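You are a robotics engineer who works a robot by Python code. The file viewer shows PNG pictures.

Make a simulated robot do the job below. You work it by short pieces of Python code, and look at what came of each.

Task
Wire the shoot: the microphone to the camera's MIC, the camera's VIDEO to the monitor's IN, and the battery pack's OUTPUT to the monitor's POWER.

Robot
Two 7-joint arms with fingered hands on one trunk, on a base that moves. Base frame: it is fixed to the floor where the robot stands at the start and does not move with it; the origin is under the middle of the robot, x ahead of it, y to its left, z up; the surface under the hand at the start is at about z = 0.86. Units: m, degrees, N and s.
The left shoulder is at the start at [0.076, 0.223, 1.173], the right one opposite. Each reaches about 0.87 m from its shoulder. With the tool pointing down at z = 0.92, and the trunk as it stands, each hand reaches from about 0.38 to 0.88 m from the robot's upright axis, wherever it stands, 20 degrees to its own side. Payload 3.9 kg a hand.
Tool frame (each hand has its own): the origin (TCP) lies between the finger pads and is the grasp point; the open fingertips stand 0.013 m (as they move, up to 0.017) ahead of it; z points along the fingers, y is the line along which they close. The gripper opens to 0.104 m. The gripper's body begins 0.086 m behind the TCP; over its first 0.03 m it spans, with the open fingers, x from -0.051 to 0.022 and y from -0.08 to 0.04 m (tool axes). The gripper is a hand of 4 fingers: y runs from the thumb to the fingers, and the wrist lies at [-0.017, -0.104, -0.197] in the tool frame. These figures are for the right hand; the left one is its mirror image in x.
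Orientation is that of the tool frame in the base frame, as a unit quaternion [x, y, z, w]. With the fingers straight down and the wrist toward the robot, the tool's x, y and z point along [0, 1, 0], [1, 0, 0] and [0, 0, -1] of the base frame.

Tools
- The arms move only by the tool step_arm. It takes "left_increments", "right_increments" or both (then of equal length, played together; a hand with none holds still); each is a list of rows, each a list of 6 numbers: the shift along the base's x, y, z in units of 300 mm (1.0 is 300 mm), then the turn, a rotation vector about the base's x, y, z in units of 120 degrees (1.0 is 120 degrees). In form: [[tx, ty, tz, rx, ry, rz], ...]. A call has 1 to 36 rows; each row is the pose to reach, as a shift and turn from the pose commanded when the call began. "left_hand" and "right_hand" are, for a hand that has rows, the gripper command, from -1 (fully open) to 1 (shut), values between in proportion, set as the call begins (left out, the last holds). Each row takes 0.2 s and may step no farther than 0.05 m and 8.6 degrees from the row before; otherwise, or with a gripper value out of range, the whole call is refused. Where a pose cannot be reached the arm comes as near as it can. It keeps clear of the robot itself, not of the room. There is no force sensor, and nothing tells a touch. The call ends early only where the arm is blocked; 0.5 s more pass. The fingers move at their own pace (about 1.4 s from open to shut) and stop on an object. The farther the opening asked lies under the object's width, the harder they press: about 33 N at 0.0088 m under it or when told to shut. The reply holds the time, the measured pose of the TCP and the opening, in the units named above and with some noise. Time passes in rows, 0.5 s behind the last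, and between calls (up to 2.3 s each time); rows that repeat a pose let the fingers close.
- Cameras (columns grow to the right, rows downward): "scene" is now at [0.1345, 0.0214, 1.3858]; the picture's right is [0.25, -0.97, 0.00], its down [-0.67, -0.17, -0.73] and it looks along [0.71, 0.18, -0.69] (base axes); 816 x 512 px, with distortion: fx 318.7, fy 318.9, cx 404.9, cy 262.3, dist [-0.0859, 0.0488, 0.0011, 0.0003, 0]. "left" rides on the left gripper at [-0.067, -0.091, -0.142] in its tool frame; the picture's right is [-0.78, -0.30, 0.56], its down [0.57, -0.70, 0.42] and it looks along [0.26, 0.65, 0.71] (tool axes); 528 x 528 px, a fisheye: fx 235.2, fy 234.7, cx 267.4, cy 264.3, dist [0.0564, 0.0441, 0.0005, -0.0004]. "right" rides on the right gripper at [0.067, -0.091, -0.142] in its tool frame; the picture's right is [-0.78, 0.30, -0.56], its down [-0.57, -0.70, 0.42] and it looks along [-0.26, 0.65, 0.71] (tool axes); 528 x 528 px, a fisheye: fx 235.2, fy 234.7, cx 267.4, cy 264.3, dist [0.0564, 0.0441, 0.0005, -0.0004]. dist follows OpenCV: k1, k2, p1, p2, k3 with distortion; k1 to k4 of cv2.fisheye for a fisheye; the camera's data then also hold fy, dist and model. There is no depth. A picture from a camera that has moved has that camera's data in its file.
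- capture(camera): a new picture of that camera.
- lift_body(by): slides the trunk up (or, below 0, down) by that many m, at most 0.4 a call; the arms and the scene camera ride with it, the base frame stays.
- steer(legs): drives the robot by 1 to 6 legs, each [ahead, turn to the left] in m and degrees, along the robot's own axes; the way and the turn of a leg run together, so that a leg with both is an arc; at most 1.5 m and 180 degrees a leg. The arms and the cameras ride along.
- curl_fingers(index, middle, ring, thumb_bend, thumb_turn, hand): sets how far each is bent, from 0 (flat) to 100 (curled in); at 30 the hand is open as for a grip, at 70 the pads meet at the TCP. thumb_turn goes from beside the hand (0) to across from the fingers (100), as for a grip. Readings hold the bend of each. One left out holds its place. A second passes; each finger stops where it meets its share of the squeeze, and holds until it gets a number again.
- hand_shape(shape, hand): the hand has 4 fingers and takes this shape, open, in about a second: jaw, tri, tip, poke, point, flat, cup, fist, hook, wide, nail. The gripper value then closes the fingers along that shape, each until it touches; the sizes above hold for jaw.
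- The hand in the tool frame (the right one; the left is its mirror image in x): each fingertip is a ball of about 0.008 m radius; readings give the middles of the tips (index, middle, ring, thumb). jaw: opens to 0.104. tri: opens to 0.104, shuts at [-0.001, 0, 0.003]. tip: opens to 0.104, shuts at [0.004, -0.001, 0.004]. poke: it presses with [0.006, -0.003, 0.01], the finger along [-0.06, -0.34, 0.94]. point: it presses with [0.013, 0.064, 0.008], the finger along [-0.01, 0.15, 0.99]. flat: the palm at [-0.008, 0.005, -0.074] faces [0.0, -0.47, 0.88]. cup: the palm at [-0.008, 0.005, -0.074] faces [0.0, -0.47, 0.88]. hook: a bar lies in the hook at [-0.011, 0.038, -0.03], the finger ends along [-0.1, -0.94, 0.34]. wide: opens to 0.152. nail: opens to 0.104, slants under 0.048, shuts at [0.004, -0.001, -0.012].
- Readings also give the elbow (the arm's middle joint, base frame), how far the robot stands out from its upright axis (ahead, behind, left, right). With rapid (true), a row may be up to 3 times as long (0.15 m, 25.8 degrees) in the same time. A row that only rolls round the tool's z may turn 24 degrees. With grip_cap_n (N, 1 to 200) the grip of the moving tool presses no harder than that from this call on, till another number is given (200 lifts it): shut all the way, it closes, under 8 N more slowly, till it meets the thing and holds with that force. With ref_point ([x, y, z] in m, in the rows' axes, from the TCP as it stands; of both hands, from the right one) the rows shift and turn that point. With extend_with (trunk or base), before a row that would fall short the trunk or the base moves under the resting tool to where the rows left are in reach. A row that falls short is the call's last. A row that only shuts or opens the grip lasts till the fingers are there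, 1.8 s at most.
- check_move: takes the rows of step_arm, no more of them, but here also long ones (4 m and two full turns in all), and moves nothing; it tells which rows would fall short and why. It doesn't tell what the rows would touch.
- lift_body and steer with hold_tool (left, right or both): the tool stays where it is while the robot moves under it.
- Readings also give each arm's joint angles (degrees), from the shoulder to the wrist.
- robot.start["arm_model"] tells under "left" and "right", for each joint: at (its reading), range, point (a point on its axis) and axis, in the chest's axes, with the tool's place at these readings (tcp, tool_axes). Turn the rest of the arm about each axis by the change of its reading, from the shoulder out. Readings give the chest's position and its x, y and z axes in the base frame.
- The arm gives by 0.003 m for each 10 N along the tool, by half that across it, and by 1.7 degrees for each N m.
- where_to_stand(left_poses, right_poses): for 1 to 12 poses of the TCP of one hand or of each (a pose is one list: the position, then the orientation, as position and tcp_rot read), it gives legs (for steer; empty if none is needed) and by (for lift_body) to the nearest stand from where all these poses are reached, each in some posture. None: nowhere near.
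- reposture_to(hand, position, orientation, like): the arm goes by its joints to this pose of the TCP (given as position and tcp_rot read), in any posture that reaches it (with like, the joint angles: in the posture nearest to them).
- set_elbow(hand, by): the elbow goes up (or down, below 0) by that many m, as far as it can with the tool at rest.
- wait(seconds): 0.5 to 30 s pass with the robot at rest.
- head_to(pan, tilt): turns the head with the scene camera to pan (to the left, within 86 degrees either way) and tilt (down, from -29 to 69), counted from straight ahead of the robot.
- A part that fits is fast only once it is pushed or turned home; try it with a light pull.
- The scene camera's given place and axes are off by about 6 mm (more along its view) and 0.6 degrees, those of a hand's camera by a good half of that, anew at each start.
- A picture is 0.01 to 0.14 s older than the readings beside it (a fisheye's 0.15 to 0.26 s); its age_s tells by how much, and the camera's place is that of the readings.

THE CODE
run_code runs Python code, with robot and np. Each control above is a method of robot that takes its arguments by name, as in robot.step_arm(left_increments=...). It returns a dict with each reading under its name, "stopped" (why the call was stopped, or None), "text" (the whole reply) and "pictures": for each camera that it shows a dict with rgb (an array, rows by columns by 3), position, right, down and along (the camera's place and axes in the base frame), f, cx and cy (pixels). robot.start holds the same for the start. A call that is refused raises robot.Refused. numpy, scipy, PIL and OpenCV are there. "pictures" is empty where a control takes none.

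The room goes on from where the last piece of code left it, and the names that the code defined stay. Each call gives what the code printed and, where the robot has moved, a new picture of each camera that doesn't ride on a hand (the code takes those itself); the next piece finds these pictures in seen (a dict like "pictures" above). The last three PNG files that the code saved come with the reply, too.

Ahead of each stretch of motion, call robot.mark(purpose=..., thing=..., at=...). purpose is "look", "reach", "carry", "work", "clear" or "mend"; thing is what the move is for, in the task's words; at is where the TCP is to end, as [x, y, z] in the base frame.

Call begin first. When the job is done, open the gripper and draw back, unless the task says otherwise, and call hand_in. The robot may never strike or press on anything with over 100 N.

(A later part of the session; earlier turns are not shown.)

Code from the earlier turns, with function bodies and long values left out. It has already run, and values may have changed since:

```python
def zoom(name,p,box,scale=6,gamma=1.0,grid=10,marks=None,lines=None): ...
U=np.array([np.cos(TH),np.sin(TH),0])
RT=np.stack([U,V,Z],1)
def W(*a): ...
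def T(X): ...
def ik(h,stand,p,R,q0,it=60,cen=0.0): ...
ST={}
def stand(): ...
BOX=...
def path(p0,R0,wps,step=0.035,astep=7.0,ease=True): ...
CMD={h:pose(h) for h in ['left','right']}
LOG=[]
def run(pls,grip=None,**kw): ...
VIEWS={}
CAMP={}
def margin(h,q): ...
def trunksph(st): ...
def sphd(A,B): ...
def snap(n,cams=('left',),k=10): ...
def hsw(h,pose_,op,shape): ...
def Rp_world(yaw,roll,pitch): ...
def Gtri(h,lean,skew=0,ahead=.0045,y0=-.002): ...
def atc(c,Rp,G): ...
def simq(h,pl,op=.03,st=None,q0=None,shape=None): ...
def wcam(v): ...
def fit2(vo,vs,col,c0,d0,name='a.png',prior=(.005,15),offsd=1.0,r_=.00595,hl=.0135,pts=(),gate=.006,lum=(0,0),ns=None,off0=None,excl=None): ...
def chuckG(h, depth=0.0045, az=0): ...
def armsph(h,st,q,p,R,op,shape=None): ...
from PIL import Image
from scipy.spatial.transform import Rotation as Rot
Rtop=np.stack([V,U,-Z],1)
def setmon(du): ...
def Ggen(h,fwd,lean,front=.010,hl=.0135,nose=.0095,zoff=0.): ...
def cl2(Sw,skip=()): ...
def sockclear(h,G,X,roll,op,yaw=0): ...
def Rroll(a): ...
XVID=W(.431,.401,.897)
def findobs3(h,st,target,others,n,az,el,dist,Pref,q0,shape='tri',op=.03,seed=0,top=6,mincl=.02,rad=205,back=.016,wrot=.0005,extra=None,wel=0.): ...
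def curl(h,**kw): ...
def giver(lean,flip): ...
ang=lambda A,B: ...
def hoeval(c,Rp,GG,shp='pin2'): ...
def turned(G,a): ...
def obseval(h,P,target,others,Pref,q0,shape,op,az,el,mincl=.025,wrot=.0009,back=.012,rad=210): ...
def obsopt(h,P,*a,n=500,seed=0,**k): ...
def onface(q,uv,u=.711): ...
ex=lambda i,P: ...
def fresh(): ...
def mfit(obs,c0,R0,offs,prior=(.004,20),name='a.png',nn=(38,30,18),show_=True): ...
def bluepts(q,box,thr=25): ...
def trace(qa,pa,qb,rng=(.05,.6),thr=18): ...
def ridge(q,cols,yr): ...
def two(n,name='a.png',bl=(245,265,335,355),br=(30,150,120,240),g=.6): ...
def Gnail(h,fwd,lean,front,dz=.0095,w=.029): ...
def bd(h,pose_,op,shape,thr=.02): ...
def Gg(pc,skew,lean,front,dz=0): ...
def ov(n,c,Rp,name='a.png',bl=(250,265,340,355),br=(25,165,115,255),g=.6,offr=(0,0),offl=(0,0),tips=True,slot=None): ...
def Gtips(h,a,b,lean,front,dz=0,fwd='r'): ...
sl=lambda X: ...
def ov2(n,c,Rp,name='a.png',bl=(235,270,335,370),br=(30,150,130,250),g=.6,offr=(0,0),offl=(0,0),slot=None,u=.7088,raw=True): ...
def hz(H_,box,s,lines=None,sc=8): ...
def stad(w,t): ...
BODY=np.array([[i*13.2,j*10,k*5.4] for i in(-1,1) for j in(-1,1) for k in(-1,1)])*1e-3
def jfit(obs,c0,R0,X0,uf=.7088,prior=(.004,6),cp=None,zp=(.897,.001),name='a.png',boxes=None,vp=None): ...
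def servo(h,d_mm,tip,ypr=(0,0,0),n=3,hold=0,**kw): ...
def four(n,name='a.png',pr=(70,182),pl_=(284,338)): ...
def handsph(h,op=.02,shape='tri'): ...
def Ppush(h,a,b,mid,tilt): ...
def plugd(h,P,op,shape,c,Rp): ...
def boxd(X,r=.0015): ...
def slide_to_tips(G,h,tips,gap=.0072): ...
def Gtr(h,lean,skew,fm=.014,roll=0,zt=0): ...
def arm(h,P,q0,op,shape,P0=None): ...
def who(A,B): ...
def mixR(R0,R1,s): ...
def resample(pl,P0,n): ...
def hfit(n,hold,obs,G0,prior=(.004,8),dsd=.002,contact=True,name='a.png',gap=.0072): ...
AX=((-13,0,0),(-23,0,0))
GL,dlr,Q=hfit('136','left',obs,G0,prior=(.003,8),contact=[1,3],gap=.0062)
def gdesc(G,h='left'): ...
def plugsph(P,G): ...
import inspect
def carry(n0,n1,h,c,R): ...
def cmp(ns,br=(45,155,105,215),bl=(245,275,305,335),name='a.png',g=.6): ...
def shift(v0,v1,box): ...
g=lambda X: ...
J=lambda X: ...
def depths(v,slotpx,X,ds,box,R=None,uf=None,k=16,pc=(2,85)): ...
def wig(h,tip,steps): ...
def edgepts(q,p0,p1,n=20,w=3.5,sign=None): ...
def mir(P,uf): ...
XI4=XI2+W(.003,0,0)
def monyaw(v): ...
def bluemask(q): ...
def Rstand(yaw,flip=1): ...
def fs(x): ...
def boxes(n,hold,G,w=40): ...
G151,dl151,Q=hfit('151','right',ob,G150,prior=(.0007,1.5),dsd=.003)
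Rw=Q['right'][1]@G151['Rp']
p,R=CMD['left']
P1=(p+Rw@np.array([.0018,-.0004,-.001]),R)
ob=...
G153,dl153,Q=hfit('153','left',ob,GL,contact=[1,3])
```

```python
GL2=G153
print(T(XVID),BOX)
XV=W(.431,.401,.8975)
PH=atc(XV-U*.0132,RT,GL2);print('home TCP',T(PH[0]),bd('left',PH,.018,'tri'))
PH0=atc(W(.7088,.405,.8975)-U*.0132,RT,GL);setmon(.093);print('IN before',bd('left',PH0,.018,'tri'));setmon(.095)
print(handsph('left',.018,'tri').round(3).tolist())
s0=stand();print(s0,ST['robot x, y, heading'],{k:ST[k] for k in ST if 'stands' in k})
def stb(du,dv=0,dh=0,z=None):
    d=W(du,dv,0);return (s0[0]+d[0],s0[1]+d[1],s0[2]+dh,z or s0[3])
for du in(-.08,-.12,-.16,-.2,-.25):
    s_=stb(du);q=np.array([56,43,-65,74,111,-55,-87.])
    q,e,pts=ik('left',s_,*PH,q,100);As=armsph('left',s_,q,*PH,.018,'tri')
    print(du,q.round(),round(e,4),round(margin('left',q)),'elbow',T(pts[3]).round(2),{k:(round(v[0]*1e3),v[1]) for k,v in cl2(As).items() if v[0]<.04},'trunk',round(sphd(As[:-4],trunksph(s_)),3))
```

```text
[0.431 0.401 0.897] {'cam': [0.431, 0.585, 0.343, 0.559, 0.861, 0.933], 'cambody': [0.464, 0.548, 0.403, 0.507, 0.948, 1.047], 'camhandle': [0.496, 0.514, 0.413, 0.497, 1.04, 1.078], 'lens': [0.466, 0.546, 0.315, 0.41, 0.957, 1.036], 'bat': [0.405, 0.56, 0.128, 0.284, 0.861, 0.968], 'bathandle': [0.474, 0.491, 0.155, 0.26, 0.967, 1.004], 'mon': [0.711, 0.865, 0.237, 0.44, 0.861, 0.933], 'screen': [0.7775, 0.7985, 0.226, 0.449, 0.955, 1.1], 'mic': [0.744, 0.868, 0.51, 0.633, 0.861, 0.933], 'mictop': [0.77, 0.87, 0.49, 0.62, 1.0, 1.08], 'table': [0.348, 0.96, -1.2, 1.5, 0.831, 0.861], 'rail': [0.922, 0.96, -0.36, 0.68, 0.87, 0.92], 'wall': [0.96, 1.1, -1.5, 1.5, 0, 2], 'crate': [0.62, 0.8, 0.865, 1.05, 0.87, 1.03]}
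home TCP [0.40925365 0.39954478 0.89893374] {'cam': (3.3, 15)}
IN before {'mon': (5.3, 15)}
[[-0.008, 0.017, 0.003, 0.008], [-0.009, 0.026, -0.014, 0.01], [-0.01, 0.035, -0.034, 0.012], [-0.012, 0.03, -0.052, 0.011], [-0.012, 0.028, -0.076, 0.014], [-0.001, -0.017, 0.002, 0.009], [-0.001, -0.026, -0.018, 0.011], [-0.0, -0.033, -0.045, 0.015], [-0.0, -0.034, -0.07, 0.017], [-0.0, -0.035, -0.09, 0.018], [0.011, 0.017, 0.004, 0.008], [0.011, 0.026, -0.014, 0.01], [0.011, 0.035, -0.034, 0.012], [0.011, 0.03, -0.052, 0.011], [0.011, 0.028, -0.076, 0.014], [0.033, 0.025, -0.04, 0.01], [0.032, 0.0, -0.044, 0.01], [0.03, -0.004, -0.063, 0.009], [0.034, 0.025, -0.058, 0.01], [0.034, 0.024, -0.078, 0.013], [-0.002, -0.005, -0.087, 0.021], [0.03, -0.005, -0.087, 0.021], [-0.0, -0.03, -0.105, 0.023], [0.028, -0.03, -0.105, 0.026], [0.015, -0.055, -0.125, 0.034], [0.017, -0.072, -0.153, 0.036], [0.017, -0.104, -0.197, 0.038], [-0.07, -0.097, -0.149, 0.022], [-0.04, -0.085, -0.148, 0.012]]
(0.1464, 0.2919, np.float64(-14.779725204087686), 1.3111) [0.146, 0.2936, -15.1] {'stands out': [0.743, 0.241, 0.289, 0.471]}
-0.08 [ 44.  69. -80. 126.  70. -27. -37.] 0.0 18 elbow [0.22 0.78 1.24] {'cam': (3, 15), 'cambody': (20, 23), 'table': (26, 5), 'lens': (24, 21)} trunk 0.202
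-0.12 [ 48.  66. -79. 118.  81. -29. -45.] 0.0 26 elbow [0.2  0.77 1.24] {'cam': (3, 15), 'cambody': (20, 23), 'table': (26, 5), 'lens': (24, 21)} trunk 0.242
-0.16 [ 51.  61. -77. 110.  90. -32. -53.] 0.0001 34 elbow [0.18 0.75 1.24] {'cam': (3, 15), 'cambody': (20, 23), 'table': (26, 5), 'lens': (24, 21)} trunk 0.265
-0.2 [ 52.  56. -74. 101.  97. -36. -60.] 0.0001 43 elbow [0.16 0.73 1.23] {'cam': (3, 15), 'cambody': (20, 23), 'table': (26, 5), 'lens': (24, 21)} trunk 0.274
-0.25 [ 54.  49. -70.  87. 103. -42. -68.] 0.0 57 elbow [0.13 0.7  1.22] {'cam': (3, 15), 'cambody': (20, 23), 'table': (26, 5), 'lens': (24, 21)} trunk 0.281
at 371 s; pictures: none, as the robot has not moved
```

```python
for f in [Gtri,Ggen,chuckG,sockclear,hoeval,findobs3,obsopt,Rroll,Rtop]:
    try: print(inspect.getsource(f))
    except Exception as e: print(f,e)
def desc(r,h):
    if h+'_position' not in r: return ''
    R_=RT.T@Rot.from_quat(r[h+'_tcp_rot']).as_matrix();return '%s %s x%s z%s %s %.3f'%(h[0],T(r[h+'_position']).round(3),R_[:,0].round(1),R_[:,2].round(1),r.get(h+'_shape'),r[h+'_opening'])
for i,r in enumerate(LOG[:62]): print(i,r['time_s'],desc(r,'left'),'|',desc(r,'right'))
```

```text
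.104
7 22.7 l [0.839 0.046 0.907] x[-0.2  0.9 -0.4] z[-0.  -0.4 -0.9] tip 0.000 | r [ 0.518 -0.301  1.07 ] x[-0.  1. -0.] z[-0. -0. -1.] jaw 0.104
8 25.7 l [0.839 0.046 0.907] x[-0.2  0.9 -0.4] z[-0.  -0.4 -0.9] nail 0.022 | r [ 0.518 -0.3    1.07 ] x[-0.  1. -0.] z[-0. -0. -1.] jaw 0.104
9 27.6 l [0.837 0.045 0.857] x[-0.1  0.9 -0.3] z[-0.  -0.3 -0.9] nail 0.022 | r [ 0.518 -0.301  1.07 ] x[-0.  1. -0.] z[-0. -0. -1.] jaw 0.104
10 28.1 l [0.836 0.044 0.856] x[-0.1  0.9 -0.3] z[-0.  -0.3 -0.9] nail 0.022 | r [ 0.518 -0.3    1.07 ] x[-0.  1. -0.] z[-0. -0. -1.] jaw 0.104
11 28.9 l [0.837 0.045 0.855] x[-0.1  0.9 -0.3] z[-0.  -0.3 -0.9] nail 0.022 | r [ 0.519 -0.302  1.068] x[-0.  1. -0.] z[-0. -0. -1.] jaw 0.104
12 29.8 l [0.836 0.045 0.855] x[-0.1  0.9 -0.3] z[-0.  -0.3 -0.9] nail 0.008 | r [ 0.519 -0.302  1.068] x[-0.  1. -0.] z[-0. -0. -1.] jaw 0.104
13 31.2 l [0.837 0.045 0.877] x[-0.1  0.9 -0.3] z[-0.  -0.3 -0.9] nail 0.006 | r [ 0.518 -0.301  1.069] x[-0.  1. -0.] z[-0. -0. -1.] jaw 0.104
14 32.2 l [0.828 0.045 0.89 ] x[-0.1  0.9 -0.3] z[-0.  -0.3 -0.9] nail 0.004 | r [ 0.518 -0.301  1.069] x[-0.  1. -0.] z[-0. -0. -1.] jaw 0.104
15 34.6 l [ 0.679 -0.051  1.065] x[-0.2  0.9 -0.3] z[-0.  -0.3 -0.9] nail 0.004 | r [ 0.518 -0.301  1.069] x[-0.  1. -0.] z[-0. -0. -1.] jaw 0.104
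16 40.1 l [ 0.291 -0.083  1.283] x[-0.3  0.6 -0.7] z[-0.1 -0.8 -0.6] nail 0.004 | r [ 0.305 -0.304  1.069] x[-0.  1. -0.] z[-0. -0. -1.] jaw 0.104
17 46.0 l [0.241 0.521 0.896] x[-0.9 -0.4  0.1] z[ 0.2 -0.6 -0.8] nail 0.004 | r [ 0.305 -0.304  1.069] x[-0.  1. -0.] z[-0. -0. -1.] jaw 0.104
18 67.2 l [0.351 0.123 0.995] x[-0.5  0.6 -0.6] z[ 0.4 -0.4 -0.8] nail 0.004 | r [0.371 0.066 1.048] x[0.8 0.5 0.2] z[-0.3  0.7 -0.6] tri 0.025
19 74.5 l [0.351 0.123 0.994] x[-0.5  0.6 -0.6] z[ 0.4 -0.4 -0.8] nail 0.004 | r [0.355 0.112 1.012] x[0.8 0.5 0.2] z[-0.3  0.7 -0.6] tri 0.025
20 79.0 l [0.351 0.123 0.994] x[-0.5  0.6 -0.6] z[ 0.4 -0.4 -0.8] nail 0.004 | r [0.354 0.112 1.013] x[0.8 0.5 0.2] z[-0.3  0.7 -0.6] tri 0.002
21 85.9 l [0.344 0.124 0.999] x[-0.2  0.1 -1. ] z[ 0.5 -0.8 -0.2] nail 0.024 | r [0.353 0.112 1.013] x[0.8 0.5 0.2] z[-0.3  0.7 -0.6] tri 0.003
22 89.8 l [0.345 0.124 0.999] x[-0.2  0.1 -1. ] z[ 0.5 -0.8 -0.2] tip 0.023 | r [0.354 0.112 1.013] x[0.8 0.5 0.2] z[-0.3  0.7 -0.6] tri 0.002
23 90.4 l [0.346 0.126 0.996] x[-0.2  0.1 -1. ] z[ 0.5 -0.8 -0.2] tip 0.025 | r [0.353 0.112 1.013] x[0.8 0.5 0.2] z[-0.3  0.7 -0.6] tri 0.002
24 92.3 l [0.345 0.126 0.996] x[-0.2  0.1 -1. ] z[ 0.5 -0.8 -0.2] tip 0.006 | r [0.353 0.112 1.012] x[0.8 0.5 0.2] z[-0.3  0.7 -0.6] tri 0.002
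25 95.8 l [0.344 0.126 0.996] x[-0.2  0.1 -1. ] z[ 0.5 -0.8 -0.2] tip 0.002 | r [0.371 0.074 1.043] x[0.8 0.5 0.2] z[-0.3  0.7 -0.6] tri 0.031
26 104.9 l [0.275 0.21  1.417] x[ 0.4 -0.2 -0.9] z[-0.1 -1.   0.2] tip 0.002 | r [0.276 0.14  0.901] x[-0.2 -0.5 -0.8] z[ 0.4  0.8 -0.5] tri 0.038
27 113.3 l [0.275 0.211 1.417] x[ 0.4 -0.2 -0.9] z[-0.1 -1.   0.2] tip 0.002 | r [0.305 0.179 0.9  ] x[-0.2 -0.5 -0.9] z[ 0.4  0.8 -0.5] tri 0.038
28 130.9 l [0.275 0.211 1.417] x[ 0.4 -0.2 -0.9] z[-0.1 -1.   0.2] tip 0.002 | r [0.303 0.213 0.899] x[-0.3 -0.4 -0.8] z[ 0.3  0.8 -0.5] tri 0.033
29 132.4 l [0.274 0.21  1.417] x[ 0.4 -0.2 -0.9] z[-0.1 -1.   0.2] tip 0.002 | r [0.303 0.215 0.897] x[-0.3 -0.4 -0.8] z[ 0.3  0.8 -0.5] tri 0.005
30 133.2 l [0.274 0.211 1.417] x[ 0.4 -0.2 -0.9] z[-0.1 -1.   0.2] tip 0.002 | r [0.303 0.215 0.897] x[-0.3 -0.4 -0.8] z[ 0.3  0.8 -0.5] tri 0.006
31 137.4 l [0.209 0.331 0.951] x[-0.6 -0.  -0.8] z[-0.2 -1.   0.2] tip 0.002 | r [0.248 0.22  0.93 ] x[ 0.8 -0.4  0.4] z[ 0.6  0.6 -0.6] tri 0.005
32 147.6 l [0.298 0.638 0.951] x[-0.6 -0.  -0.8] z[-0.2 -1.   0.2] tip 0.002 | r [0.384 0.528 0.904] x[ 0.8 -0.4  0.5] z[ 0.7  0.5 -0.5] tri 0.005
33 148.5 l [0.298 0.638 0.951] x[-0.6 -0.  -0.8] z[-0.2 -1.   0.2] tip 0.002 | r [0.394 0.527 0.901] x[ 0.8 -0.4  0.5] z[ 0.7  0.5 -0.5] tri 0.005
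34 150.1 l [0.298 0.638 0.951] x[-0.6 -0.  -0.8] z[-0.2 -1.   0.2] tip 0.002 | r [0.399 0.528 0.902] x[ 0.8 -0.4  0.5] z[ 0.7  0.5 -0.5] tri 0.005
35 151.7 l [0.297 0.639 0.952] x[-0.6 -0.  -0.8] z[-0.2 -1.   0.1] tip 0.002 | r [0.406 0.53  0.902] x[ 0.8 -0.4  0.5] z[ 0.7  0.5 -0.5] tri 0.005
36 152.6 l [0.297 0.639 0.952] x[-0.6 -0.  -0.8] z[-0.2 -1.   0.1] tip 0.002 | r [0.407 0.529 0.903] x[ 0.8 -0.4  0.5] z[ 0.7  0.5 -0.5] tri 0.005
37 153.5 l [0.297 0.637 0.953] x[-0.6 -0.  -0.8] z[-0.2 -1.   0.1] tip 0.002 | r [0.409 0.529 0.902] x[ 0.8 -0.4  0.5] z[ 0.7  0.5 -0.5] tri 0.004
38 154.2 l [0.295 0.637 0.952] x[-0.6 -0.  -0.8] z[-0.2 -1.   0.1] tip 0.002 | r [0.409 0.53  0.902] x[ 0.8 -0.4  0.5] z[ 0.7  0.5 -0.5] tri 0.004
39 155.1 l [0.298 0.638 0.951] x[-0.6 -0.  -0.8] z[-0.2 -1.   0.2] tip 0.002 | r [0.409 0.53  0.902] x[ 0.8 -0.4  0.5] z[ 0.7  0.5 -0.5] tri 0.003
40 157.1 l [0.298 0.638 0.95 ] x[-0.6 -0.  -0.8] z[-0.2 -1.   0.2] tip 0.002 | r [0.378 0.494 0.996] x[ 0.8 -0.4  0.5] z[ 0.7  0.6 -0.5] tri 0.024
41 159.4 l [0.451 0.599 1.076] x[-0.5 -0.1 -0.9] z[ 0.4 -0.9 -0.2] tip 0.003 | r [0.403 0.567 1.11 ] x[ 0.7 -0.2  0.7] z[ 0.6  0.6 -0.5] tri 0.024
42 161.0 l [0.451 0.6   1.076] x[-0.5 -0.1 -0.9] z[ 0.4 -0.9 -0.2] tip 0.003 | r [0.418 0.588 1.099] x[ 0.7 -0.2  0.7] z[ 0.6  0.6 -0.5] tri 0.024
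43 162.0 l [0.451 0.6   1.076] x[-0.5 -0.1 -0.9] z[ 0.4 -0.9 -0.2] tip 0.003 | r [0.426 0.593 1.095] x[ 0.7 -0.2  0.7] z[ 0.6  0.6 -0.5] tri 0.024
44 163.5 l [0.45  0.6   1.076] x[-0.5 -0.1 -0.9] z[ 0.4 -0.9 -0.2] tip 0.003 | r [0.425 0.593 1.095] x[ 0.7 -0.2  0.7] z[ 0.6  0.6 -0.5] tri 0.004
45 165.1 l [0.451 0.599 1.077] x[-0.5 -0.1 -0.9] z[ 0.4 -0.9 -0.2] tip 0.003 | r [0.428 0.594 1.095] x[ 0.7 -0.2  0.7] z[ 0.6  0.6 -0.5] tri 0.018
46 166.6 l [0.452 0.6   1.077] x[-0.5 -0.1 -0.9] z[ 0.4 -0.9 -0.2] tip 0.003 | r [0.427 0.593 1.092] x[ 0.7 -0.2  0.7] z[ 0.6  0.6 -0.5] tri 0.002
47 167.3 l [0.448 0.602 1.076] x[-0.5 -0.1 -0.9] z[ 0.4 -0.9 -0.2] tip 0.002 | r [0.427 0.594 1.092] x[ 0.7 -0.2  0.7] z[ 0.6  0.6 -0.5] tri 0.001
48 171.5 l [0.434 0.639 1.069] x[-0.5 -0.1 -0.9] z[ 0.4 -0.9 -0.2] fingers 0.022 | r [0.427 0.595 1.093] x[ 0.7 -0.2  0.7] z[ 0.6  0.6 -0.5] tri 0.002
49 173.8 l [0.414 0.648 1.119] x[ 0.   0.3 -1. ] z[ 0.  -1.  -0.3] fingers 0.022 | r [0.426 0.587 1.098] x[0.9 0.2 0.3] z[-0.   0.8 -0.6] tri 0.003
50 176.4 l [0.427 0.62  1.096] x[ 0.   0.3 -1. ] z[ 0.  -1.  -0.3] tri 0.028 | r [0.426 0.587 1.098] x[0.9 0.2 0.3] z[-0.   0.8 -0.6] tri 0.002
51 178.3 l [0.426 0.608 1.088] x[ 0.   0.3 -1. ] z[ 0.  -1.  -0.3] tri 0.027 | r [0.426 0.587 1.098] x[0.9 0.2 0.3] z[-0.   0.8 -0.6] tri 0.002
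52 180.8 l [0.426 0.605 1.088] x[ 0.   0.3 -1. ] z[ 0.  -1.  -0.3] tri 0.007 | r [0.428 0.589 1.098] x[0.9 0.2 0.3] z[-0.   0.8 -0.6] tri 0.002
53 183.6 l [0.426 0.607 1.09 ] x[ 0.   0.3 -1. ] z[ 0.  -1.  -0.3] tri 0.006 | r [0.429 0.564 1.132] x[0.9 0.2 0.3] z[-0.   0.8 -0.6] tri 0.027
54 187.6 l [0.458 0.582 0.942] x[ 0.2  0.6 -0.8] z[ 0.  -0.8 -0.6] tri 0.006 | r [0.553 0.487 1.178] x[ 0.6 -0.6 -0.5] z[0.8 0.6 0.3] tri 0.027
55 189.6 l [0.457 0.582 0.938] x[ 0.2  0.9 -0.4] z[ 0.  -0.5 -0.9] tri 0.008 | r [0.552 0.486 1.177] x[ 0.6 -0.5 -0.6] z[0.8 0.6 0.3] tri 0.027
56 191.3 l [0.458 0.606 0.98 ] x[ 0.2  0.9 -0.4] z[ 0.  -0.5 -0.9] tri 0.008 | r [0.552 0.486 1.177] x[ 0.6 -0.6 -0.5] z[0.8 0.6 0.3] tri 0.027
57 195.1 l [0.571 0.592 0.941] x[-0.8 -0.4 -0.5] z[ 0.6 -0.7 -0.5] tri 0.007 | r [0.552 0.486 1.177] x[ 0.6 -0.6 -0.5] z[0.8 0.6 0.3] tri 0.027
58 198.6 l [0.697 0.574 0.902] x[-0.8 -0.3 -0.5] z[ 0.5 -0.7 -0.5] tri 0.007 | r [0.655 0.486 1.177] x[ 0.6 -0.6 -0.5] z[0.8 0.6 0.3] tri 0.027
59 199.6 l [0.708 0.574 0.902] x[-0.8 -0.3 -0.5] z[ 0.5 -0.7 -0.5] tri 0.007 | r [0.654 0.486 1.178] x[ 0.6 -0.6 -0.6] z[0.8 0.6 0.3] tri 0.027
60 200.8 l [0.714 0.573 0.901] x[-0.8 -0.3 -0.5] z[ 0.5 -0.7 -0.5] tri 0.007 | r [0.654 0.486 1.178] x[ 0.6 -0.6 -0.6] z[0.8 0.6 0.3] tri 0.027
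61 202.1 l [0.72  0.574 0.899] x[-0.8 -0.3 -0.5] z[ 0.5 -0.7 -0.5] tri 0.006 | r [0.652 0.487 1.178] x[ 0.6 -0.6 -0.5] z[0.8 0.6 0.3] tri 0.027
at 371 s; pictures: none, as the robot has not moved
```

```python
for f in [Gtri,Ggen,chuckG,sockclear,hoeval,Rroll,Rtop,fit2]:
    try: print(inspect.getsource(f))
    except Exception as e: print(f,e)
print(handsph('left',.012,'nail').round(3).tolist())
snap('153',('scene',),k=16)
Image.fromarray(zoom(None,VIEWS['153s'],(265,245,395,430),7,.7,grid=10)).save('a.png')
```

```text
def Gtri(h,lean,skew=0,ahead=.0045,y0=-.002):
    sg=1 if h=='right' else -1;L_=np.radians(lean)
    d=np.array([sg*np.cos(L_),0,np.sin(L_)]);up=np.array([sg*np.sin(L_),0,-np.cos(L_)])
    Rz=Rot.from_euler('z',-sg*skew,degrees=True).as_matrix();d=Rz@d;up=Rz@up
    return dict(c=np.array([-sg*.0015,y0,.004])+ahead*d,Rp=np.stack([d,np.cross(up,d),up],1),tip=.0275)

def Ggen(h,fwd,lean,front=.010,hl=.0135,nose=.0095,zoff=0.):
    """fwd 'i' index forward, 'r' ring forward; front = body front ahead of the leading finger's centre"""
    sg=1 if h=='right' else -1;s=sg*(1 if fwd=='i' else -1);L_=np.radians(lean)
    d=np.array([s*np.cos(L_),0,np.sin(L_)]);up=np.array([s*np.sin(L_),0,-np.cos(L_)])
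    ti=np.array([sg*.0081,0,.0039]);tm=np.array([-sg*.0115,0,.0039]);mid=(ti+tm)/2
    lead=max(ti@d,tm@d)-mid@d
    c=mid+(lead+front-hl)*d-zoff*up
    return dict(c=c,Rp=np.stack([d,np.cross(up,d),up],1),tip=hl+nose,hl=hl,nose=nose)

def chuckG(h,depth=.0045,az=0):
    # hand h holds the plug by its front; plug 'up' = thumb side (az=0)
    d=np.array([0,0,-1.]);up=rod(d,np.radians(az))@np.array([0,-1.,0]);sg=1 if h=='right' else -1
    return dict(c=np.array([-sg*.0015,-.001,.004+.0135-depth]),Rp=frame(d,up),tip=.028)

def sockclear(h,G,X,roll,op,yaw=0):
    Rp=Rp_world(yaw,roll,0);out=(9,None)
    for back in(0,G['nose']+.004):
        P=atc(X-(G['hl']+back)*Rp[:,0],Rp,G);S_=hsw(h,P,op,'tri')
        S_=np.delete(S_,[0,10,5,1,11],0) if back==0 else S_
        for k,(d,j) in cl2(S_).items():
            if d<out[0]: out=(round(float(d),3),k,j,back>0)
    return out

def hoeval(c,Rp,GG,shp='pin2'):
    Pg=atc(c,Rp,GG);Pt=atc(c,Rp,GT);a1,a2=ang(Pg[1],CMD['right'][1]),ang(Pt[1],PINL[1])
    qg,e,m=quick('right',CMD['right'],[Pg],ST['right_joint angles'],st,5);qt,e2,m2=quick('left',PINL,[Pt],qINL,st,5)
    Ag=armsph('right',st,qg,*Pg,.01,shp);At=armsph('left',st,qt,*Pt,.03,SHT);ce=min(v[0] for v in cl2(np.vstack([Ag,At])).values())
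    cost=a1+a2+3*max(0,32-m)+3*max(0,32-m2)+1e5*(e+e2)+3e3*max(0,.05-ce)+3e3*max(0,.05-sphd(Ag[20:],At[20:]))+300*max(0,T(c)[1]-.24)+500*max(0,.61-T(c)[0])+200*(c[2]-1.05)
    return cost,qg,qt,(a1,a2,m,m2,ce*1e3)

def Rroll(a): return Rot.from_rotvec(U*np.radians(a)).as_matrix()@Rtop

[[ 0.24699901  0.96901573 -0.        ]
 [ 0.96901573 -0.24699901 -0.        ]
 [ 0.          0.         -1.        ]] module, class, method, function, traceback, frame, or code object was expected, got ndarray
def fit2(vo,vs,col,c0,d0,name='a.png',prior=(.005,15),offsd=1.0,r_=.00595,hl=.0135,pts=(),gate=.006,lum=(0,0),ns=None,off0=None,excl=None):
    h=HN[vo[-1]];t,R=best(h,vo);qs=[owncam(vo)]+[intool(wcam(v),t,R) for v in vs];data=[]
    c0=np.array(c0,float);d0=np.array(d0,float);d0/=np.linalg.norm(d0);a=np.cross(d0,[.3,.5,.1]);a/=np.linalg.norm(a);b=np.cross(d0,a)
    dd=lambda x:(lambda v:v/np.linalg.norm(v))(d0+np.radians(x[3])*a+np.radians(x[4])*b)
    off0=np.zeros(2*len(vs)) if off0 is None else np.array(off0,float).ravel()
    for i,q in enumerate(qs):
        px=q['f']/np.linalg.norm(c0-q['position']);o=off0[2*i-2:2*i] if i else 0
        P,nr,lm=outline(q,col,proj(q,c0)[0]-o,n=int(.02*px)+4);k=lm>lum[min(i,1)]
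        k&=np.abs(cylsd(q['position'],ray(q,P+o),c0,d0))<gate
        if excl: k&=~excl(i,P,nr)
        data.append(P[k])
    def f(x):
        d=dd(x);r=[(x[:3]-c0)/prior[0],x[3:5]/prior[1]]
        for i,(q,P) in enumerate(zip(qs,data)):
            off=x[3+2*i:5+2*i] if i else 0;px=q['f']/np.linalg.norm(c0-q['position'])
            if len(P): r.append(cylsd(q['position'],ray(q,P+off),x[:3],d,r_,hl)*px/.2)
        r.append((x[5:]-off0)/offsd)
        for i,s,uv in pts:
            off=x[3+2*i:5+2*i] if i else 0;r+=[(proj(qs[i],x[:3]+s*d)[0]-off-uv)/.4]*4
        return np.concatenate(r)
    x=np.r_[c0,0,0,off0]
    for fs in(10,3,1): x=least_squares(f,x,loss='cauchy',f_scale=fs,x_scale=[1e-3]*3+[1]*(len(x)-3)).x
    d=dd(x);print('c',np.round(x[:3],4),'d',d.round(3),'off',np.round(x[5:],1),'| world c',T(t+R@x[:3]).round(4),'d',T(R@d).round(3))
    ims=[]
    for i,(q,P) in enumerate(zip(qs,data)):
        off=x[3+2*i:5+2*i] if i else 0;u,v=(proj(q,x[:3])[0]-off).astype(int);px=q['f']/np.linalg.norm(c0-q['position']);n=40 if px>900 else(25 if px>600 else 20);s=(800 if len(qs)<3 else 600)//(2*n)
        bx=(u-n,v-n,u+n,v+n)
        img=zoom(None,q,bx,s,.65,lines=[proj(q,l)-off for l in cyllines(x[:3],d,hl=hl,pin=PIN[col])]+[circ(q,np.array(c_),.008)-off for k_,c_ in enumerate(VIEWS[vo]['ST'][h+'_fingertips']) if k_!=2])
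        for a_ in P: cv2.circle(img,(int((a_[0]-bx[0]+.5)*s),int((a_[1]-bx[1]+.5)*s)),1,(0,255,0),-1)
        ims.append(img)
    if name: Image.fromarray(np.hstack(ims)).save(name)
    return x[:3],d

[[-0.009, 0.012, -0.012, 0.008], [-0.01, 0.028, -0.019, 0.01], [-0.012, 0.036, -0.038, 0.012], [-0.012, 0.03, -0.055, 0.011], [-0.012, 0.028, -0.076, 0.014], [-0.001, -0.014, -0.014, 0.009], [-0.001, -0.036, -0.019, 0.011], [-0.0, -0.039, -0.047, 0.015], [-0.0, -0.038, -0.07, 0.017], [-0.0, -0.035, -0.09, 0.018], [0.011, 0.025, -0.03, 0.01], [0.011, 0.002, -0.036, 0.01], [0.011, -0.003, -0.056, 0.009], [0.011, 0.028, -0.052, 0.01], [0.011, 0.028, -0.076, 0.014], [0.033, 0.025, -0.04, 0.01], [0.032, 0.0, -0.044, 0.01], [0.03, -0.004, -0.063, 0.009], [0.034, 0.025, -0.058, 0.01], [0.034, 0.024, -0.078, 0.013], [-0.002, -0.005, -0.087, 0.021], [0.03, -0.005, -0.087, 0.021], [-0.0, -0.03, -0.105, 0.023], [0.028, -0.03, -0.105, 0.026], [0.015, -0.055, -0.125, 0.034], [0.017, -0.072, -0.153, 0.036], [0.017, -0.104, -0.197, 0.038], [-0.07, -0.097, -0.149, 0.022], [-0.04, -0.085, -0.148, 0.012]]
at 371 s; pictures: a.png
```

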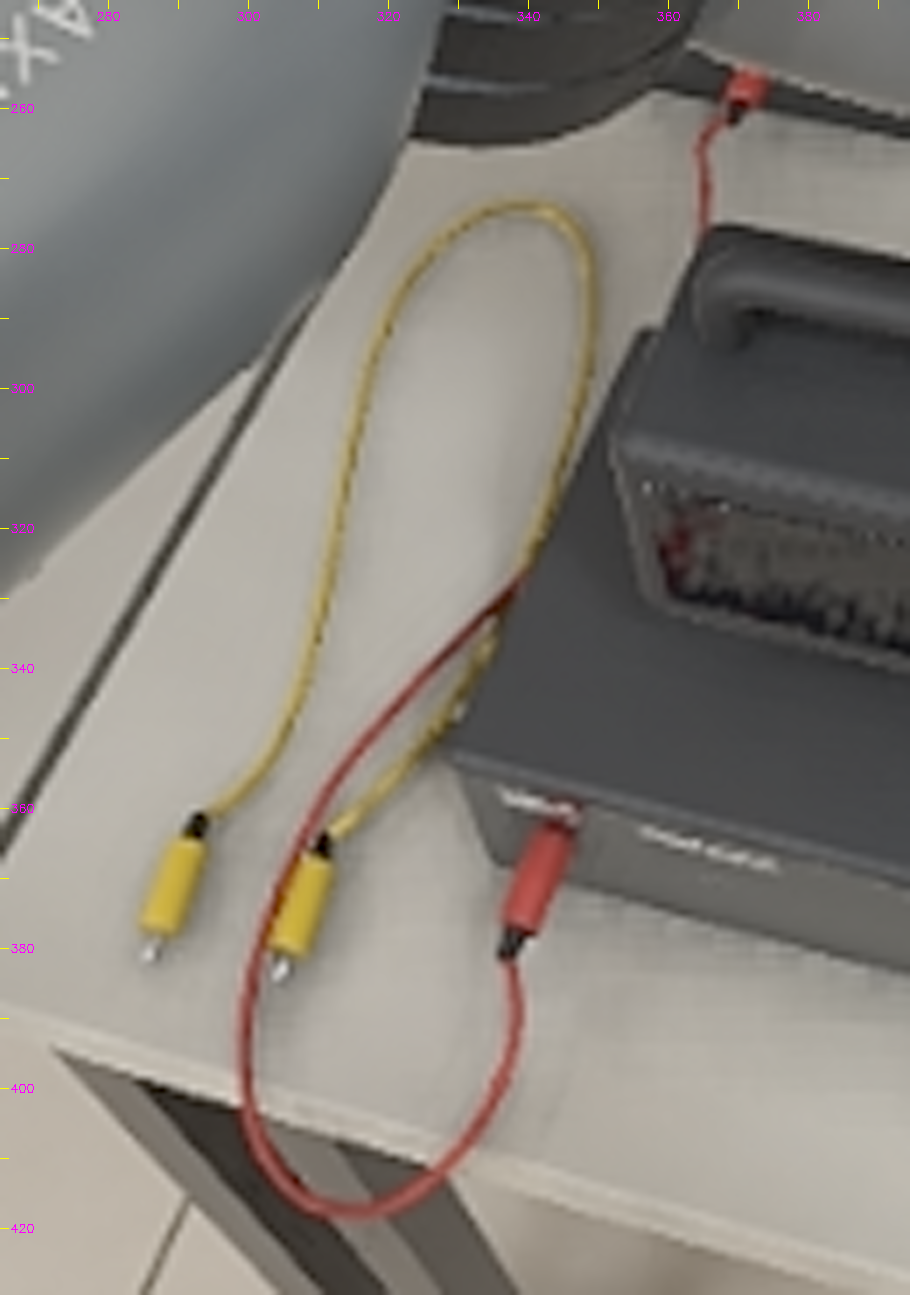

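```python
print('cam rel IN',T(wcam('146r')['position']-XI4),CAMP)
XO_=W(.405,.250,.8975);XP_=W(.709,.279,.8975)
for du in(-.06,-.10,-.13,-.16):
  for z in(1.31,1.24):
    s_=stb(du,z=z);print('du',du,z)
    for nm,h,P,q0 in[('OUTPUT','right',atc(XO_-U*.0135,RT,Ggen('right','r',28)),[50,50,-70,100,90,-40,60]),('POWER','right',atc(XP_-U*.0135,RT,Ggen('right','r',20)),[50,50,-70,80,90,-40,60]),('VIDEO','left',PH,[48,66,-79,118,81,-29,-45]),('monL','left',(W(.7865,.42,1.082),Rroll(-15)),[60,40,-70,70,60,-50,0]),('monR','right',(W(.7865,.256,1.082),Rroll(15)),[60,40,-70,70,60,-50,0])]:
        q,e,pts=ik(h,s_,*P,np.array(q0,float),100);As=armsph(h,s_,q,*P,.012,'tri')
        print('  ',nm,q.round(),round(e,4),round(margin(h,q)),'elbow',T(pts[3]).round(2),{k:(round(v[0]*1e3),v[1]) for k,v in cl2(As).items() if v[0]<.02})
```

```text
cam rel IN [-0.0835594  -0.20096934  0.15225675] {'left': array([-0.0672, -0.0912, -0.1422]), 'right': array([ 0.0672, -0.0912, -0.1422])}
du -0.06 1.31
   OUTPUT [ 32.  69. -88. 132.  -1. -27.  10.] 0.0 12 elbow [ 0.19 -0.16  1.21] {'bat': (2, 15)}
   POWER [ 59.  33. -68.  68.  92. -39. -64.] 0.0 56 elbow [0.35 0.01 1.2 ] {'mon': (4, 10)}
   VIDEO [ 42.  71. -81. 129.  64. -27. -33.] 0.0 15 elbow [0.23 0.79 1.24] {'cam': (3, 15)}
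   monL [ 66.  37. -56.  67.  56. -55.  49.] 0.0 60 elbow [0.36 0.64 1.25] {'screen': (-6, 0)}
   monR [ 68.  31. -57.  64.  54. -56.  52.] 0.0 54 elbow [0.37 0.03 1.25] {'screen': (-6, 0)}
du -0.06 1.24
   OUTPUT [ 45.  78. -92. 143.   6. -30.  13.] 0.0 1 elbow [ 0.21 -0.17  1.2 ] {'bat': (2, 15)}
   POWER [ 63.  39. -68.  77.  91. -43. -56.] 0.0 62 elbow [ 0.35 -0.02  1.16] {'mon': (4, 10)}
   VIDEO [ 48.  78. -76. 138.  72. -31. -31.] 0.0 6 elbow [0.23 0.8  1.22] {'cam': (3, 15)}
   monL [ 71.  39. -54.  69.  61. -62.  49.] 0.0 53 elbow [0.37 0.64 1.21] {'screen': (-6, 0)}
   monR [ 74.  33. -55.  66.  58. -62.  51.] 0.0 53 elbow [0.38 0.03 1.21] {'screen': (-6, 0)}
du -0.1 1.31
   OUTPUT [ 37.  67. -86. 127.   8. -25.   6.] 0.0 17 elbow [ 0.17 -0.15  1.22] {'bat': (2, 15)}
   POWER [ 62.  22. -62.  46.  97. -45. -78.] 0.0 44 elbow [0.32 0.06 1.2 ] {'mon': (4, 10)}
   VIDEO [ 46.  68. -80. 122.  76. -28. -41.] 0.0 22 elbow [0.21 0.77 1.24] {'cam': (3, 15)}
   monL [ 73.  28. -57.  46.  63. -51.  38.] 0.0 44 elbow [0.34 0.58 1.27] {'screen': (-6, 0)}
   monR [ 77.  20. -58.  39.  63. -50.  39.] 0.0 37 elbow [0.34 0.09 1.27] {'screen': (-6, 0)}
du -0.1 1.24
   OUTPUT [ 45.  75. -86. 138.  18. -30.   4.] 0.0 6 elbow [ 0.18 -0.16  1.19] {'bat': (2, 15)}
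   POWER [ 65.  30. -63.  61.  95. -48. -67.] 0.0 53 elbow [0.32 0.03 1.16] {'mon': (4, 10)}
   VIDEO [ 51.  74. -75. 130.  82. -33. -38.] 0.0 14 elbow [0.21 0.79 1.21] {'cam': (3, 15)}
   monL [ 78.  30. -56.  49.  66. -58.  39.] 0.0001 47 elbow [0.35 0.59 1.23] {'screen': (-6, 0)}
   monR [ 81.  23. -57.  43.  65. -57.  40.] 0.0 41 elbow [0.35 0.08 1.23] {'screen': (-6, 0)}
du -0.13 1.31
   OUTPUT [ 40.  66. -86. 124.  15. -24.   2.] 0.0 20 elbow [ 0.16 -0.14  1.22] {'bat': (2, 15)}
   POWER [ 66.   9. -45.  23.  89. -52. -92.] 0.0144 21 elbow [0.3  0.15 1.23] {'mon': (4, 10)}
   VIDEO [ 49.  65. -78. 117.  83. -30. -47.] 0.0 27 elbow [0.2  0.76 1.24] {'cam': (3, 15)}
   monL [ 83.  21. -77.  28.  88. -44.  29.] 0.0145 26 elbow [0.32 0.5  1.3 ] {'screen': (-6, 0)}
   monR [ 86.  11. -78.  17.  91. -44.  27.] 0.0244 15 elbow [0.32 0.12 1.3 ] {'screen': (-6, 0)}
du -0.13 1.24
   OUTPUT [ 48.  73. -85. 134.  26. -28.  -0.] 0.0 10 elbow [ 0.16 -0.15  1.19] {'bat': (2, 15)}
   POWER [ 70.  21. -59.  40.  99. -52. -79.] 0.0 38 elbow [0.3  0.08 1.17] {'mon': (4, 10)}
   VIDEO [ 54.  71. -74. 124.  88. -34. -43.] 0.0 20 elbow [0.19 0.78 1.21] {'cam': (3, 15)}
   monL [ 91.  15. -72.  13.  92. -51.  20.] 0.0088 11 elbow [0.32 0.52 1.26] {'screen': (-6, 0)}
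   monR [ 92.  11. -75.  13.  92. -50.  24.] 0.0171 11 elbow [0.32 0.13 1.26] {'screen': (-6, 0)}
du -0.16 1.31
   OUTPUT [ 43.  64. -86. 120.  23. -23.  -3.] 0.0 24 elbow [ 0.14 -0.13  1.22] {'bat': (2, 15)}
   POWER [ 68.   7. -45.  18.  92. -52. -95.] 0.0467 16 elbow [0.26 0.12 1.21] {'mon': (4, 10)}
   VIDEO [ 51.  62. -78. 110.  90. -32. -53.] 0.0 34 elbow [0.18 0.75 1.24] {'cam': (3, 15)}
   monL [ 83.  18. -76.  22.  89. -43.  26.] 0.0475 20 elbow [0.29 0.49 1.29] {'screen': (-6, 0)}
   monR [ 84.  14. -80.  22.  90. -41.  31.] 0.0523 20 elbow [0.28 0.16 1.29] {'screen': (-6, 0)}
du -0.16 1.24
   OUTPUT [ 50.  71. -84. 130.  33. -27.  -5.] 0.0 14 elbow [ 0.14 -0.15  1.19] {'bat': (2, 15)}
   POWER [ 76.   7. -43.  14.  92. -57. -93.] 0.0202 12 elbow [0.28 0.13 1.17] {'mon': (4, 10)}
   VIDEO [ 56.  68. -73. 118.  94. -36. -48.] 0.0 26 elbow [0.17 0.77 1.21] {'cam': (3, 15)}
   monL [ 88.  20. -74.  23.  89. -49.  26.] 0.0429 21 elbow [0.29 0.49 1.26] {'screen': (-6, 0)}
   monR [ 90.  16. -77.  22.  90. -48.  30.] 0.05 20 elbow [0.28 0.16 1.25] {'screen': (-6, 0)}
at 371 s; pictures: none, as the robot has not moved
```

```python
stN=stb(-.09)
PI2=atc(XV-U*(.0224+.015),RT,GL2)
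qI,e,_=ik('left',stN,*PH,np.array([46,68,-80,122,76,-28,-41.]),100);oth=armsph('left',stN,qI,*PH,.018,'tri')
Pref=(W(.34,.2,.92),Rroll(15));qref,e,_=ik('right',stN,*Pref,np.array([30,60,-70,120,40,-30,30.]),100);print(qref.round(),e)
out=findobs3('right',stN,XV,oth,700,(-86,-55),(15,45),(.12,.23),Pref,qref,shape='pin2',op=.033,mincl=.022,rad=200,back=.004,top=10)
```

```text
[-11.  57. -50. 138.  -7. -57.  77.] 4.0426361193069454e-05
0 {'los': 666, 'table': 17, 'own': 91, 'lens': 26, 'boxlos': 16, 'bat': 62, 'cambody': 5, 'bathandle': 9, 'others': 3, 'ik': 1, 'cam': 2}
at 371 s; pictures: none, as the robot has not moved
```

```python
PE=(PH[0]-U*.011,PH[1]);oth=armsph('left',stN,qI,*PE,.018,'tri')
out=findobs3('right',stN,XV,oth,900,(-86,-60),(12,45),(.12,.24),Pref,qref,shape='pin2',op=.033,mincl=.022,rad=205,back=.004,top=12)
```

```text
57 {'table': 976, 'bat': 1925, 'others': 223, 'lens': 702, 'own': 2505, 'cambody': 208, 'bathandle': 300, 'cam': 150, 'boxlos': 150, 'los': 162, 'ik': 8, 'arm': 2}
tcp [0.299 0.374 0.892] z [-0.11  0.9  -0.42] x [ 0.97  0.01 -0.24] q [ -8.  10. -41. 120.  33. -98. 140.] D 0.168 az -75 el 45 [ 78. 260.] rot 108
tcp [0.309 0.357 0.873] z [ 0.04  0.86 -0.5 ] x [ 0.98 -0.14 -0.16] q [-15.   5. -41. 120.  17. -95. 139.] D 0.179 az -72 el 39 [ 82. 316.] rot 110
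tcp [0.297 0.433 0.955] z [0.07 1.   0.07] x [ 0.95 -0.05 -0.31] q [-16.   9. -38. 124.  51. -79. 138.] D 0.174 az -67 el 41 [118. 161.] rot 128
tcp [0.295 0.32  0.913] z [-0.51  0.82 -0.25] x [ 0.86  0.5  -0.1 ] q [  5.  31. -38. 120.  66. -93. 115.] D 0.193 az -86 el 43 [ 91. 186.] rot 91
tcp [0.291 0.405 0.926] z [-0.08  0.99 -0.07] x [ 0.99  0.07 -0.1 ] q [-13.  17. -40. 124.  47. -77. 129.] D 0.183 az -67 el 42 [126. 176.] rot 111
tcp [0.279 0.368 0.898] z [-0.08  0.98 -0.2 ] x [ 0.99  0.05 -0.13] q [-16.  19. -39. 126.  42. -81. 130.] D 0.196 az -67 el 34 [ 74. 229.] rot 109
tcp [0.292 0.366 0.938] z [-0.26  0.97  0.03] x [ 0.96  0.26 -0.1 ] q [ -6.  27. -35. 123.  69. -79. 119.] D 0.199 az -79 el 38 [129. 173.] rot 109
tcp [0.275 0.363 0.904] z [-0.1   0.97 -0.24] x [ 0.99  0.06 -0.14] q [-16.  18. -39. 127.  40. -86. 131.] D 0.200 az -66 el 36 [ 70. 224.] rot 108
tcp [0.278 0.375 0.879] z [-0.18  0.97  0.18] x [0.96 0.13 0.26] q [-10.  34. -44. 114.  78. -46.  89.] D 0.203 az -64 el 17 [117. 174.] rot 104
tcp [0.292 0.391 0.929] z [-0.21  0.96  0.16] x [0.94 0.15 0.31] q [ -9.  33. -42. 122.  70. -50.  97.] D 0.207 az -65 el 34 [192. 149.] rot 102
tcp [0.308 0.395 0.951] z [-0.09  1.    0.03] x [0.99 0.09 0.04] q [-11.  23. -38. 127.  55. -69. 122.] D 0.209 az -72 el 43 [179. 171.] rot 108
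tcp [0.295 0.404 1.005] z [-0.06  0.99  0.15] x [ 0.89  0.12 -0.45] q [ -9.  12. -29. 126.  71. -91. 144.] D 0.197 az -79 el 44 [116. 131.] rot 132
at 371 s; pictures: none, as the robot has not moved
```

```python
LZ=np.array([np.r_[W(*x),.03] for x in[(.365,.40,.8975),(.35,.38,.89),(.345,.34,.885),(.38,.315,.875),(.43,.31,.87),(.34,.33,.94),(.35,.32,.98)]])
ex=lambda p,R: sphd(hsw('right',(p,R),.024,'tri'),LZ)>0.0
out=findobs3('right',stN,XV,oth,1200,(-92,-55),(15,58),(.15,.29),Pref,qref,shape='tri',op=.024,mincl=.018,rad=210,back=.004,top=12,extra=ex,wel=.0006,wrot=.0006)
```

```text
188 {'extra': 1849, 'lens': 629, 'own': 2182, 'bat': 700, 'others': 104, 'bathandle': 348, 'los': 498, 'boxlos': 175, 'cambody': 117, 'ik': 91, 'cam': 21, 'table': 76, 'arm': 12, 'camhandle': 7}
tcp [0.282 0.361 0.961] z [-0.2   0.98  0.04] x [ 0.93  0.2  -0.3 ] q [ -8.  23. -30. 126.  71. -89. 131.] D 0.207 az -79 el 37 [ 98. 176.] rot 119
tcp [0.283 0.302 0.903] z [-0.34  0.86 -0.38] x [0.92 0.38 0.03] q [ -8.  32. -37. 129.  48. -88. 115.] D 0.227 az -72 el 40 [ 76. 208.] rot 86
tcp [0.299 0.286 0.916] z [-0.45  0.81 -0.37] x [0.87 0.49 0.01] q [  0.  36. -36. 127.  59. -90. 112.] D 0.232 az -81 el 42 [ 85. 208.] rot 83
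tcp [0.31  0.398 0.96 ] z [0.26 0.9  0.36] x [ 0.96 -0.19 -0.22] q [-21.  22. -36. 124.  72. -51. 122.] D 0.214 az -65 el 22 [155. 189.] rot 138
tcp [0.287 0.41  1.008] z [0.1  0.96 0.26] x [ 0.91  0.02 -0.41] q [-18.  15. -32. 130.  70. -77. 139.] D 0.206 az -68 el 37 [112. 127.] rot 138
tcp [0.32  0.438 1.022] z [0.3  0.95 0.08] x [ 0.7  -0.17 -0.69] q [-22. -13. -30. 127.  48. -98. 159.] D 0.194 az -70 el 43 [ 88. 160.] rot 155
tcp [0.287 0.308 0.926] z [-0.31  0.88 -0.37] x [ 0.95  0.29 -0.09] q [ -5.  29. -36. 131.  51. -95. 126.] D 0.232 az -76 el 43 [ 81. 222.] rot 94
tcp [0.293 0.316 0.865] z [-0.02  0.99 -0.1 ] x [1.   0.03 0.07] q [-18.  32. -36. 123.  54. -60. 114.] D 0.240 az -71 el 19 [ 84. 276.] rot 105
tcp [0.266 0.317 0.988] z [-0.76  0.64  0.13] x [0.65 0.73 0.23] q [ 13.  41. -38. 117. 101. -86.  85.] D 0.231 az -83 el 49 [227.  62.] rot 94
tcp [0.268 0.307 0.876] z [-0.24  0.97  0.06] x [0.96 0.22 0.18] q [-12.  43. -38. 119.  79. -55.  93.] D 0.250 az -71 el 17 [ 85. 205.] rot 101
tcp [0.295 0.39  0.987] z [ 0.12  0.99 -0.05] x [ 0.79 -0.13 -0.6 ] q [ -17.    1.  -28.  130.   54. -102.  156.] D 0.213 az -75 el 37 [ 81. 220.] rot 142
tcp [0.342 0.257 0.916] z [-0.18  0.67 -0.72] x [ 0.97  0.25 -0.02] q [   5.   32.  -43.  129.   33. -104.  133.] D 0.242 az -85 el 49 [ 73. 330.] rot 82
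at 371 s; pictures: none, as the robot has not moved
```

```python
cand=[o for o in out if 20<o[6]<38 and T(o[1])[1]<.335 and ang(o[2],Pref[1])<108]
for o in cand[:14]: print('tcp',T(o[1]).round(3),'z',T(o[2][:,2]).round(2),'x',T(o[2][:,0]).round(2),'q',o[3].round(),'D %.3f az %.0f el %.0f'%o[4:7],o[7].round(),'rot %.0f'%ang(o[2],CMD['right'][1]),'trunk %.2f'%sphd(armsph('right',stN,o[3],o[1],o[2],.024,'tri')[:-4],trunksph(stN)))
print(RT.T@CMD['right'][1])
```

```text
tcp [0.301 0.31  0.924] z [-0.37  0.92 -0.14] x [0.88 0.39 0.26] q [ -5.  41. -36. 127.  68. -67. 100.] D 0.249 az -77 el 37 [149. 190.] rot 78 trunk 0.14
tcp [0.267 0.305 0.946] z [-0.56  0.82  0.12] x [0.81 0.5  0.31] q [  1.  47. -37. 120.  97. -67.  80.] D 0.251 az -77 el 33 [174. 116.] rot 80 trunk 0.15
tcp [0.285 0.309 0.886] z [-0.12  0.98 -0.16] x [0.96 0.16 0.25] q [-18.  38. -38. 128.  50. -57. 108.] D 0.256 az -67 el 27 [107. 228.] rot 89 trunk 0.09
tcp [0.244 0.263 0.906] z [-0.74  0.67 -0.04] x [0.55 0.64 0.54] q [  6.  56. -46. 117. 101. -63.  54.] D 0.271 az -70 el 28 [184.  75.] rot 64 trunk 0.12
tcp [0.268 0.275 0.879] z [-0.27  0.95 -0.16] x [0.89 0.31 0.34] q [-15.  49. -38. 128.  65. -52.  94.] D 0.279 az -67 el 24 [ 94. 199.] rot 79 trunk 0.12
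tcp [0.229 0.29  0.952] z [-0.78  0.57  0.25] x [0.55 0.44 0.71] q [  9.  51. -47. 109. 124. -68.  34.] D 0.271 az -70 el 28 [285.  56.] rot 81 trunk 0.11
tcp [0.287 0.315 0.949] z [-0.27  0.96  0.02] x [0.94 0.26 0.19] q [-11.  42. -32. 130.  75. -65. 104.] D 0.266 az -75 el 35 [157. 179.] rot 89 trunk 0.14
tcp [0.313 0.223 0.912] z [-0.42  0.8  -0.42] x [0.86 0.5  0.08] q [ -3.  46. -30. 128.  63. -85. 105.] D 0.282 az -84 el 35 [ 62. 243.] rot 70 trunk 0.17
tcp [0.261 0.282 0.941] z [-0.56  0.83  0.06] x [0.78 0.49 0.39] q [ -1.  53. -37. 123.  98. -63.  74.] D 0.277 az -74 el 31 [172. 122.] rot 77 trunk 0.14
tcp [0.5   0.261 1.057] z [ 0.82  0.4  -0.41] x [-0.56  0.4  -0.73] q [ -4.  33. -24. 108. -60.  27.  42.] D 0.283 az -73 el 25 [ 81. 184.] rot 117 trunk 0.15
[[-0.06766017  0.88011572 -0.46991321]
 [ 0.99077998  0.1146813   0.07213348]
 [ 0.11737607 -0.46070004 -0.87976038]]
at 371 s; pictures: none, as the robot has not moved
```

```python
st=stN
PV2=obsopt('right',(cand[0][1],cand[0][2]),XV,np.vstack([oth,]),(cand[0][1],cand[0][2]),cand[0][3],'tri',.024,(-80,-72),(27,32),n=400,back=.005,wrot=.0015)
print('lead zone',sphd(hsw('right',PV2,.024,'tri'),LZ))
st=s0
pR,RR=CMD['right'];pL,RL=CMD['left'];Rw=RL@GL2['Rp']
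AL=atc(W(.475,.29,1.06),Rp_world(-8,0,0),GL2)
ML=atc(W(.63,.23,1.07),mixR(Rw,Rp_world(-8,0,0),.5),GL2)
plL=[(pL,RL)]*2+path(pL,RL,[ML,AL],step=.03,astep=6.5)
ARr=(W(.40,.12,1.06),mixR(RR,PV2[1],.7))
plR=path(pR,RR,[(pR-RR[:,2]*.035+Rw[:,0]*.012,RR),(W(.63,.0,1.09),mixR(RR,PV2[1],.25)),ARr],step=.033,astep=6.5)
n=max(len(plL),len(plR));print(len(plL),len(plR));plL=plL+[plL[-1]]*(n-len(plL));plR=plR+[plR[-1]]*(n-len(plR))
SL,qL=simq('left',plL,.018,shape='tri');SR,qR=simq('right',plR,.033,shape='pin2')
print([who(a_,b_)[0] for a_,b_ in zip(SL,SR)]);print([round(sphd(b_[:-4],trunksph(s0)),2) for b_ in SR])
print([plugd('right',b_,.033,'pin2',a_[0]+a_[1]@GL2['c']+a_[1]@GL2['Rp'][:,0]*.005,a_[1]@GL2['Rp'])[0] for a_,b_ in zip(plL[:6],plR[:6])])
d_=W(-.09,0,0)
for k in(.33,.66,1): print(min((round(v[0]*1e3),kk) for kk,v in cl2(SL[-1]+np.r_[d_*k,0]).items()),min((round(v[0]*1e3),kk) for kk,v in cl2(SR[-1]+np.r_[d_*k,0]).items()))
BL=path(AL[0]+d_,AL[1],[atc(W(.362,.325,.975),Rp_world(-3,0,0),GL2),atc(W(.368,.375,.915),RT,GL2),PI2],step=.025)
BR=path(ARr[0]+d_,ARr[1],[(W(.285,.2,.96),mixR(ARr[1],PV2[1],.7)),PV2],step=.03)
n=max(len(BL),len(BR));print(len(BL),len(BR));BL2=BL+[BL[-1]]*(n-len(BL));BR2=[BR[0]]*0+BR+[BR[-1]]*(n-len(BR))
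SL,_=simq('left',BL2,.018,st=stN,q0=qL,shape='tri');SR,_=simq('right',BR2,.024,st=stN,q0=qR,shape='tri');print([who(a_,b_)[0] for a_,b_ in zip(SL,SR)]);print([round(sphd(b_[:-4],trunksph(stN)),2) for b_ in SR])
```

```text
tcp [0.279 0.364 0.925] z [-0.34  0.93  0.15] x [0.93 0.32 0.17] (np.float64(0.20359087863786154), np.float64(-72.7704295953674), np.float64(31.745326956478852), array([144., 136.]), np.float64(0.025), np.float64(0.066), array([ -6.,  33., -38., 119.,  79., -65.,  97.]), 17, np.float64(0.0135))
lead zone -0.0038678021783014847
18 16
left 18 rows err 0.0000 margin 7 q [ 59.  62. -68. 137.  77. -46. -22.] elbow [0.36 0.74 1.27] {'lens': (0.015, 17, 5)}
right 18 rows err 0.0000 margin 15 q [ 42. 102. -62. 129. 138. -59.  58.] elbow [ 0.2  -0.19  1.37] {'bat': (0.016, 17, 10)}
[np.float64(6.2), np.float64(27.7), np.float64(42.0), np.float64(65.3), np.float64(90.9), np.float64(114.0), np.float64(131.2), np.float64(145.8), np.float64(157.3), np.float64(165.8), np.float64(166.1), np.float64(162.9), np.float64(156.0), np.float64(144.5), np.float64(135.0), np.float64(127.7), np.float64(124.4), np.float64(123.1)]
[np.float64(0.3), np.float64(0.3), np.float64(0.3), np.float64(0.3), np.float64(0.31), np.float64(0.31), np.float64(0.31), np.float64(0.31), np.float64(0.31), np.float64(0.31), np.float64(0.31), np.float64(0.3), np.float64(0.28), np.float64(0.25), np.float64(0.24), np.float64(0.23), np.float64(0.23), np.float64(0.23)]
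[np.float64(6.8), np.float64(25.0), np.float64(38.4), np.float64(70.1), np.float64(103.5), np.float64(137.0)]
(42, 'lens') (16, 'bat')
(65, 'lens') (23, 'bat')
(87, 'bat') (48, 'bat')
11 13
left 13 rows err 0.0000 margin 5 q [ 43.  70. -81. 128.  66. -27. -34.] elbow [0.2  0.78 1.24] {'cam': (0.018, 10, 15)}
right 13 rows err 0.0000 margin 16 q [ 49.  57. -92. 119. 129. -20.  80.] elbow [ 0.24 -0.11  1.21] {}
[np.float64(122.7), np.float64(117.5), np.float64(112.3), np.float64(106.3), np.float64(98.2), np.float64(88.4), np.float64(79.2), np.float64(71.8), np.float64(70.3), np.float64(67.4), np.float64(62.3), np.float64(57.6), np.float64(56.0)]
[np.float64(0.22), np.float64(0.21), np.float64(0.21), np.float64(0.2), np.float64(0.18), np.float64(0.17), np.float64(0.16), np.float64(0.16), np.float64(0.15), np.float64(0.15), np.float64(0.15), np.float64(0.15), np.float64(0.15)]
at 371 s; pictures: none, as the robot has not moved
```

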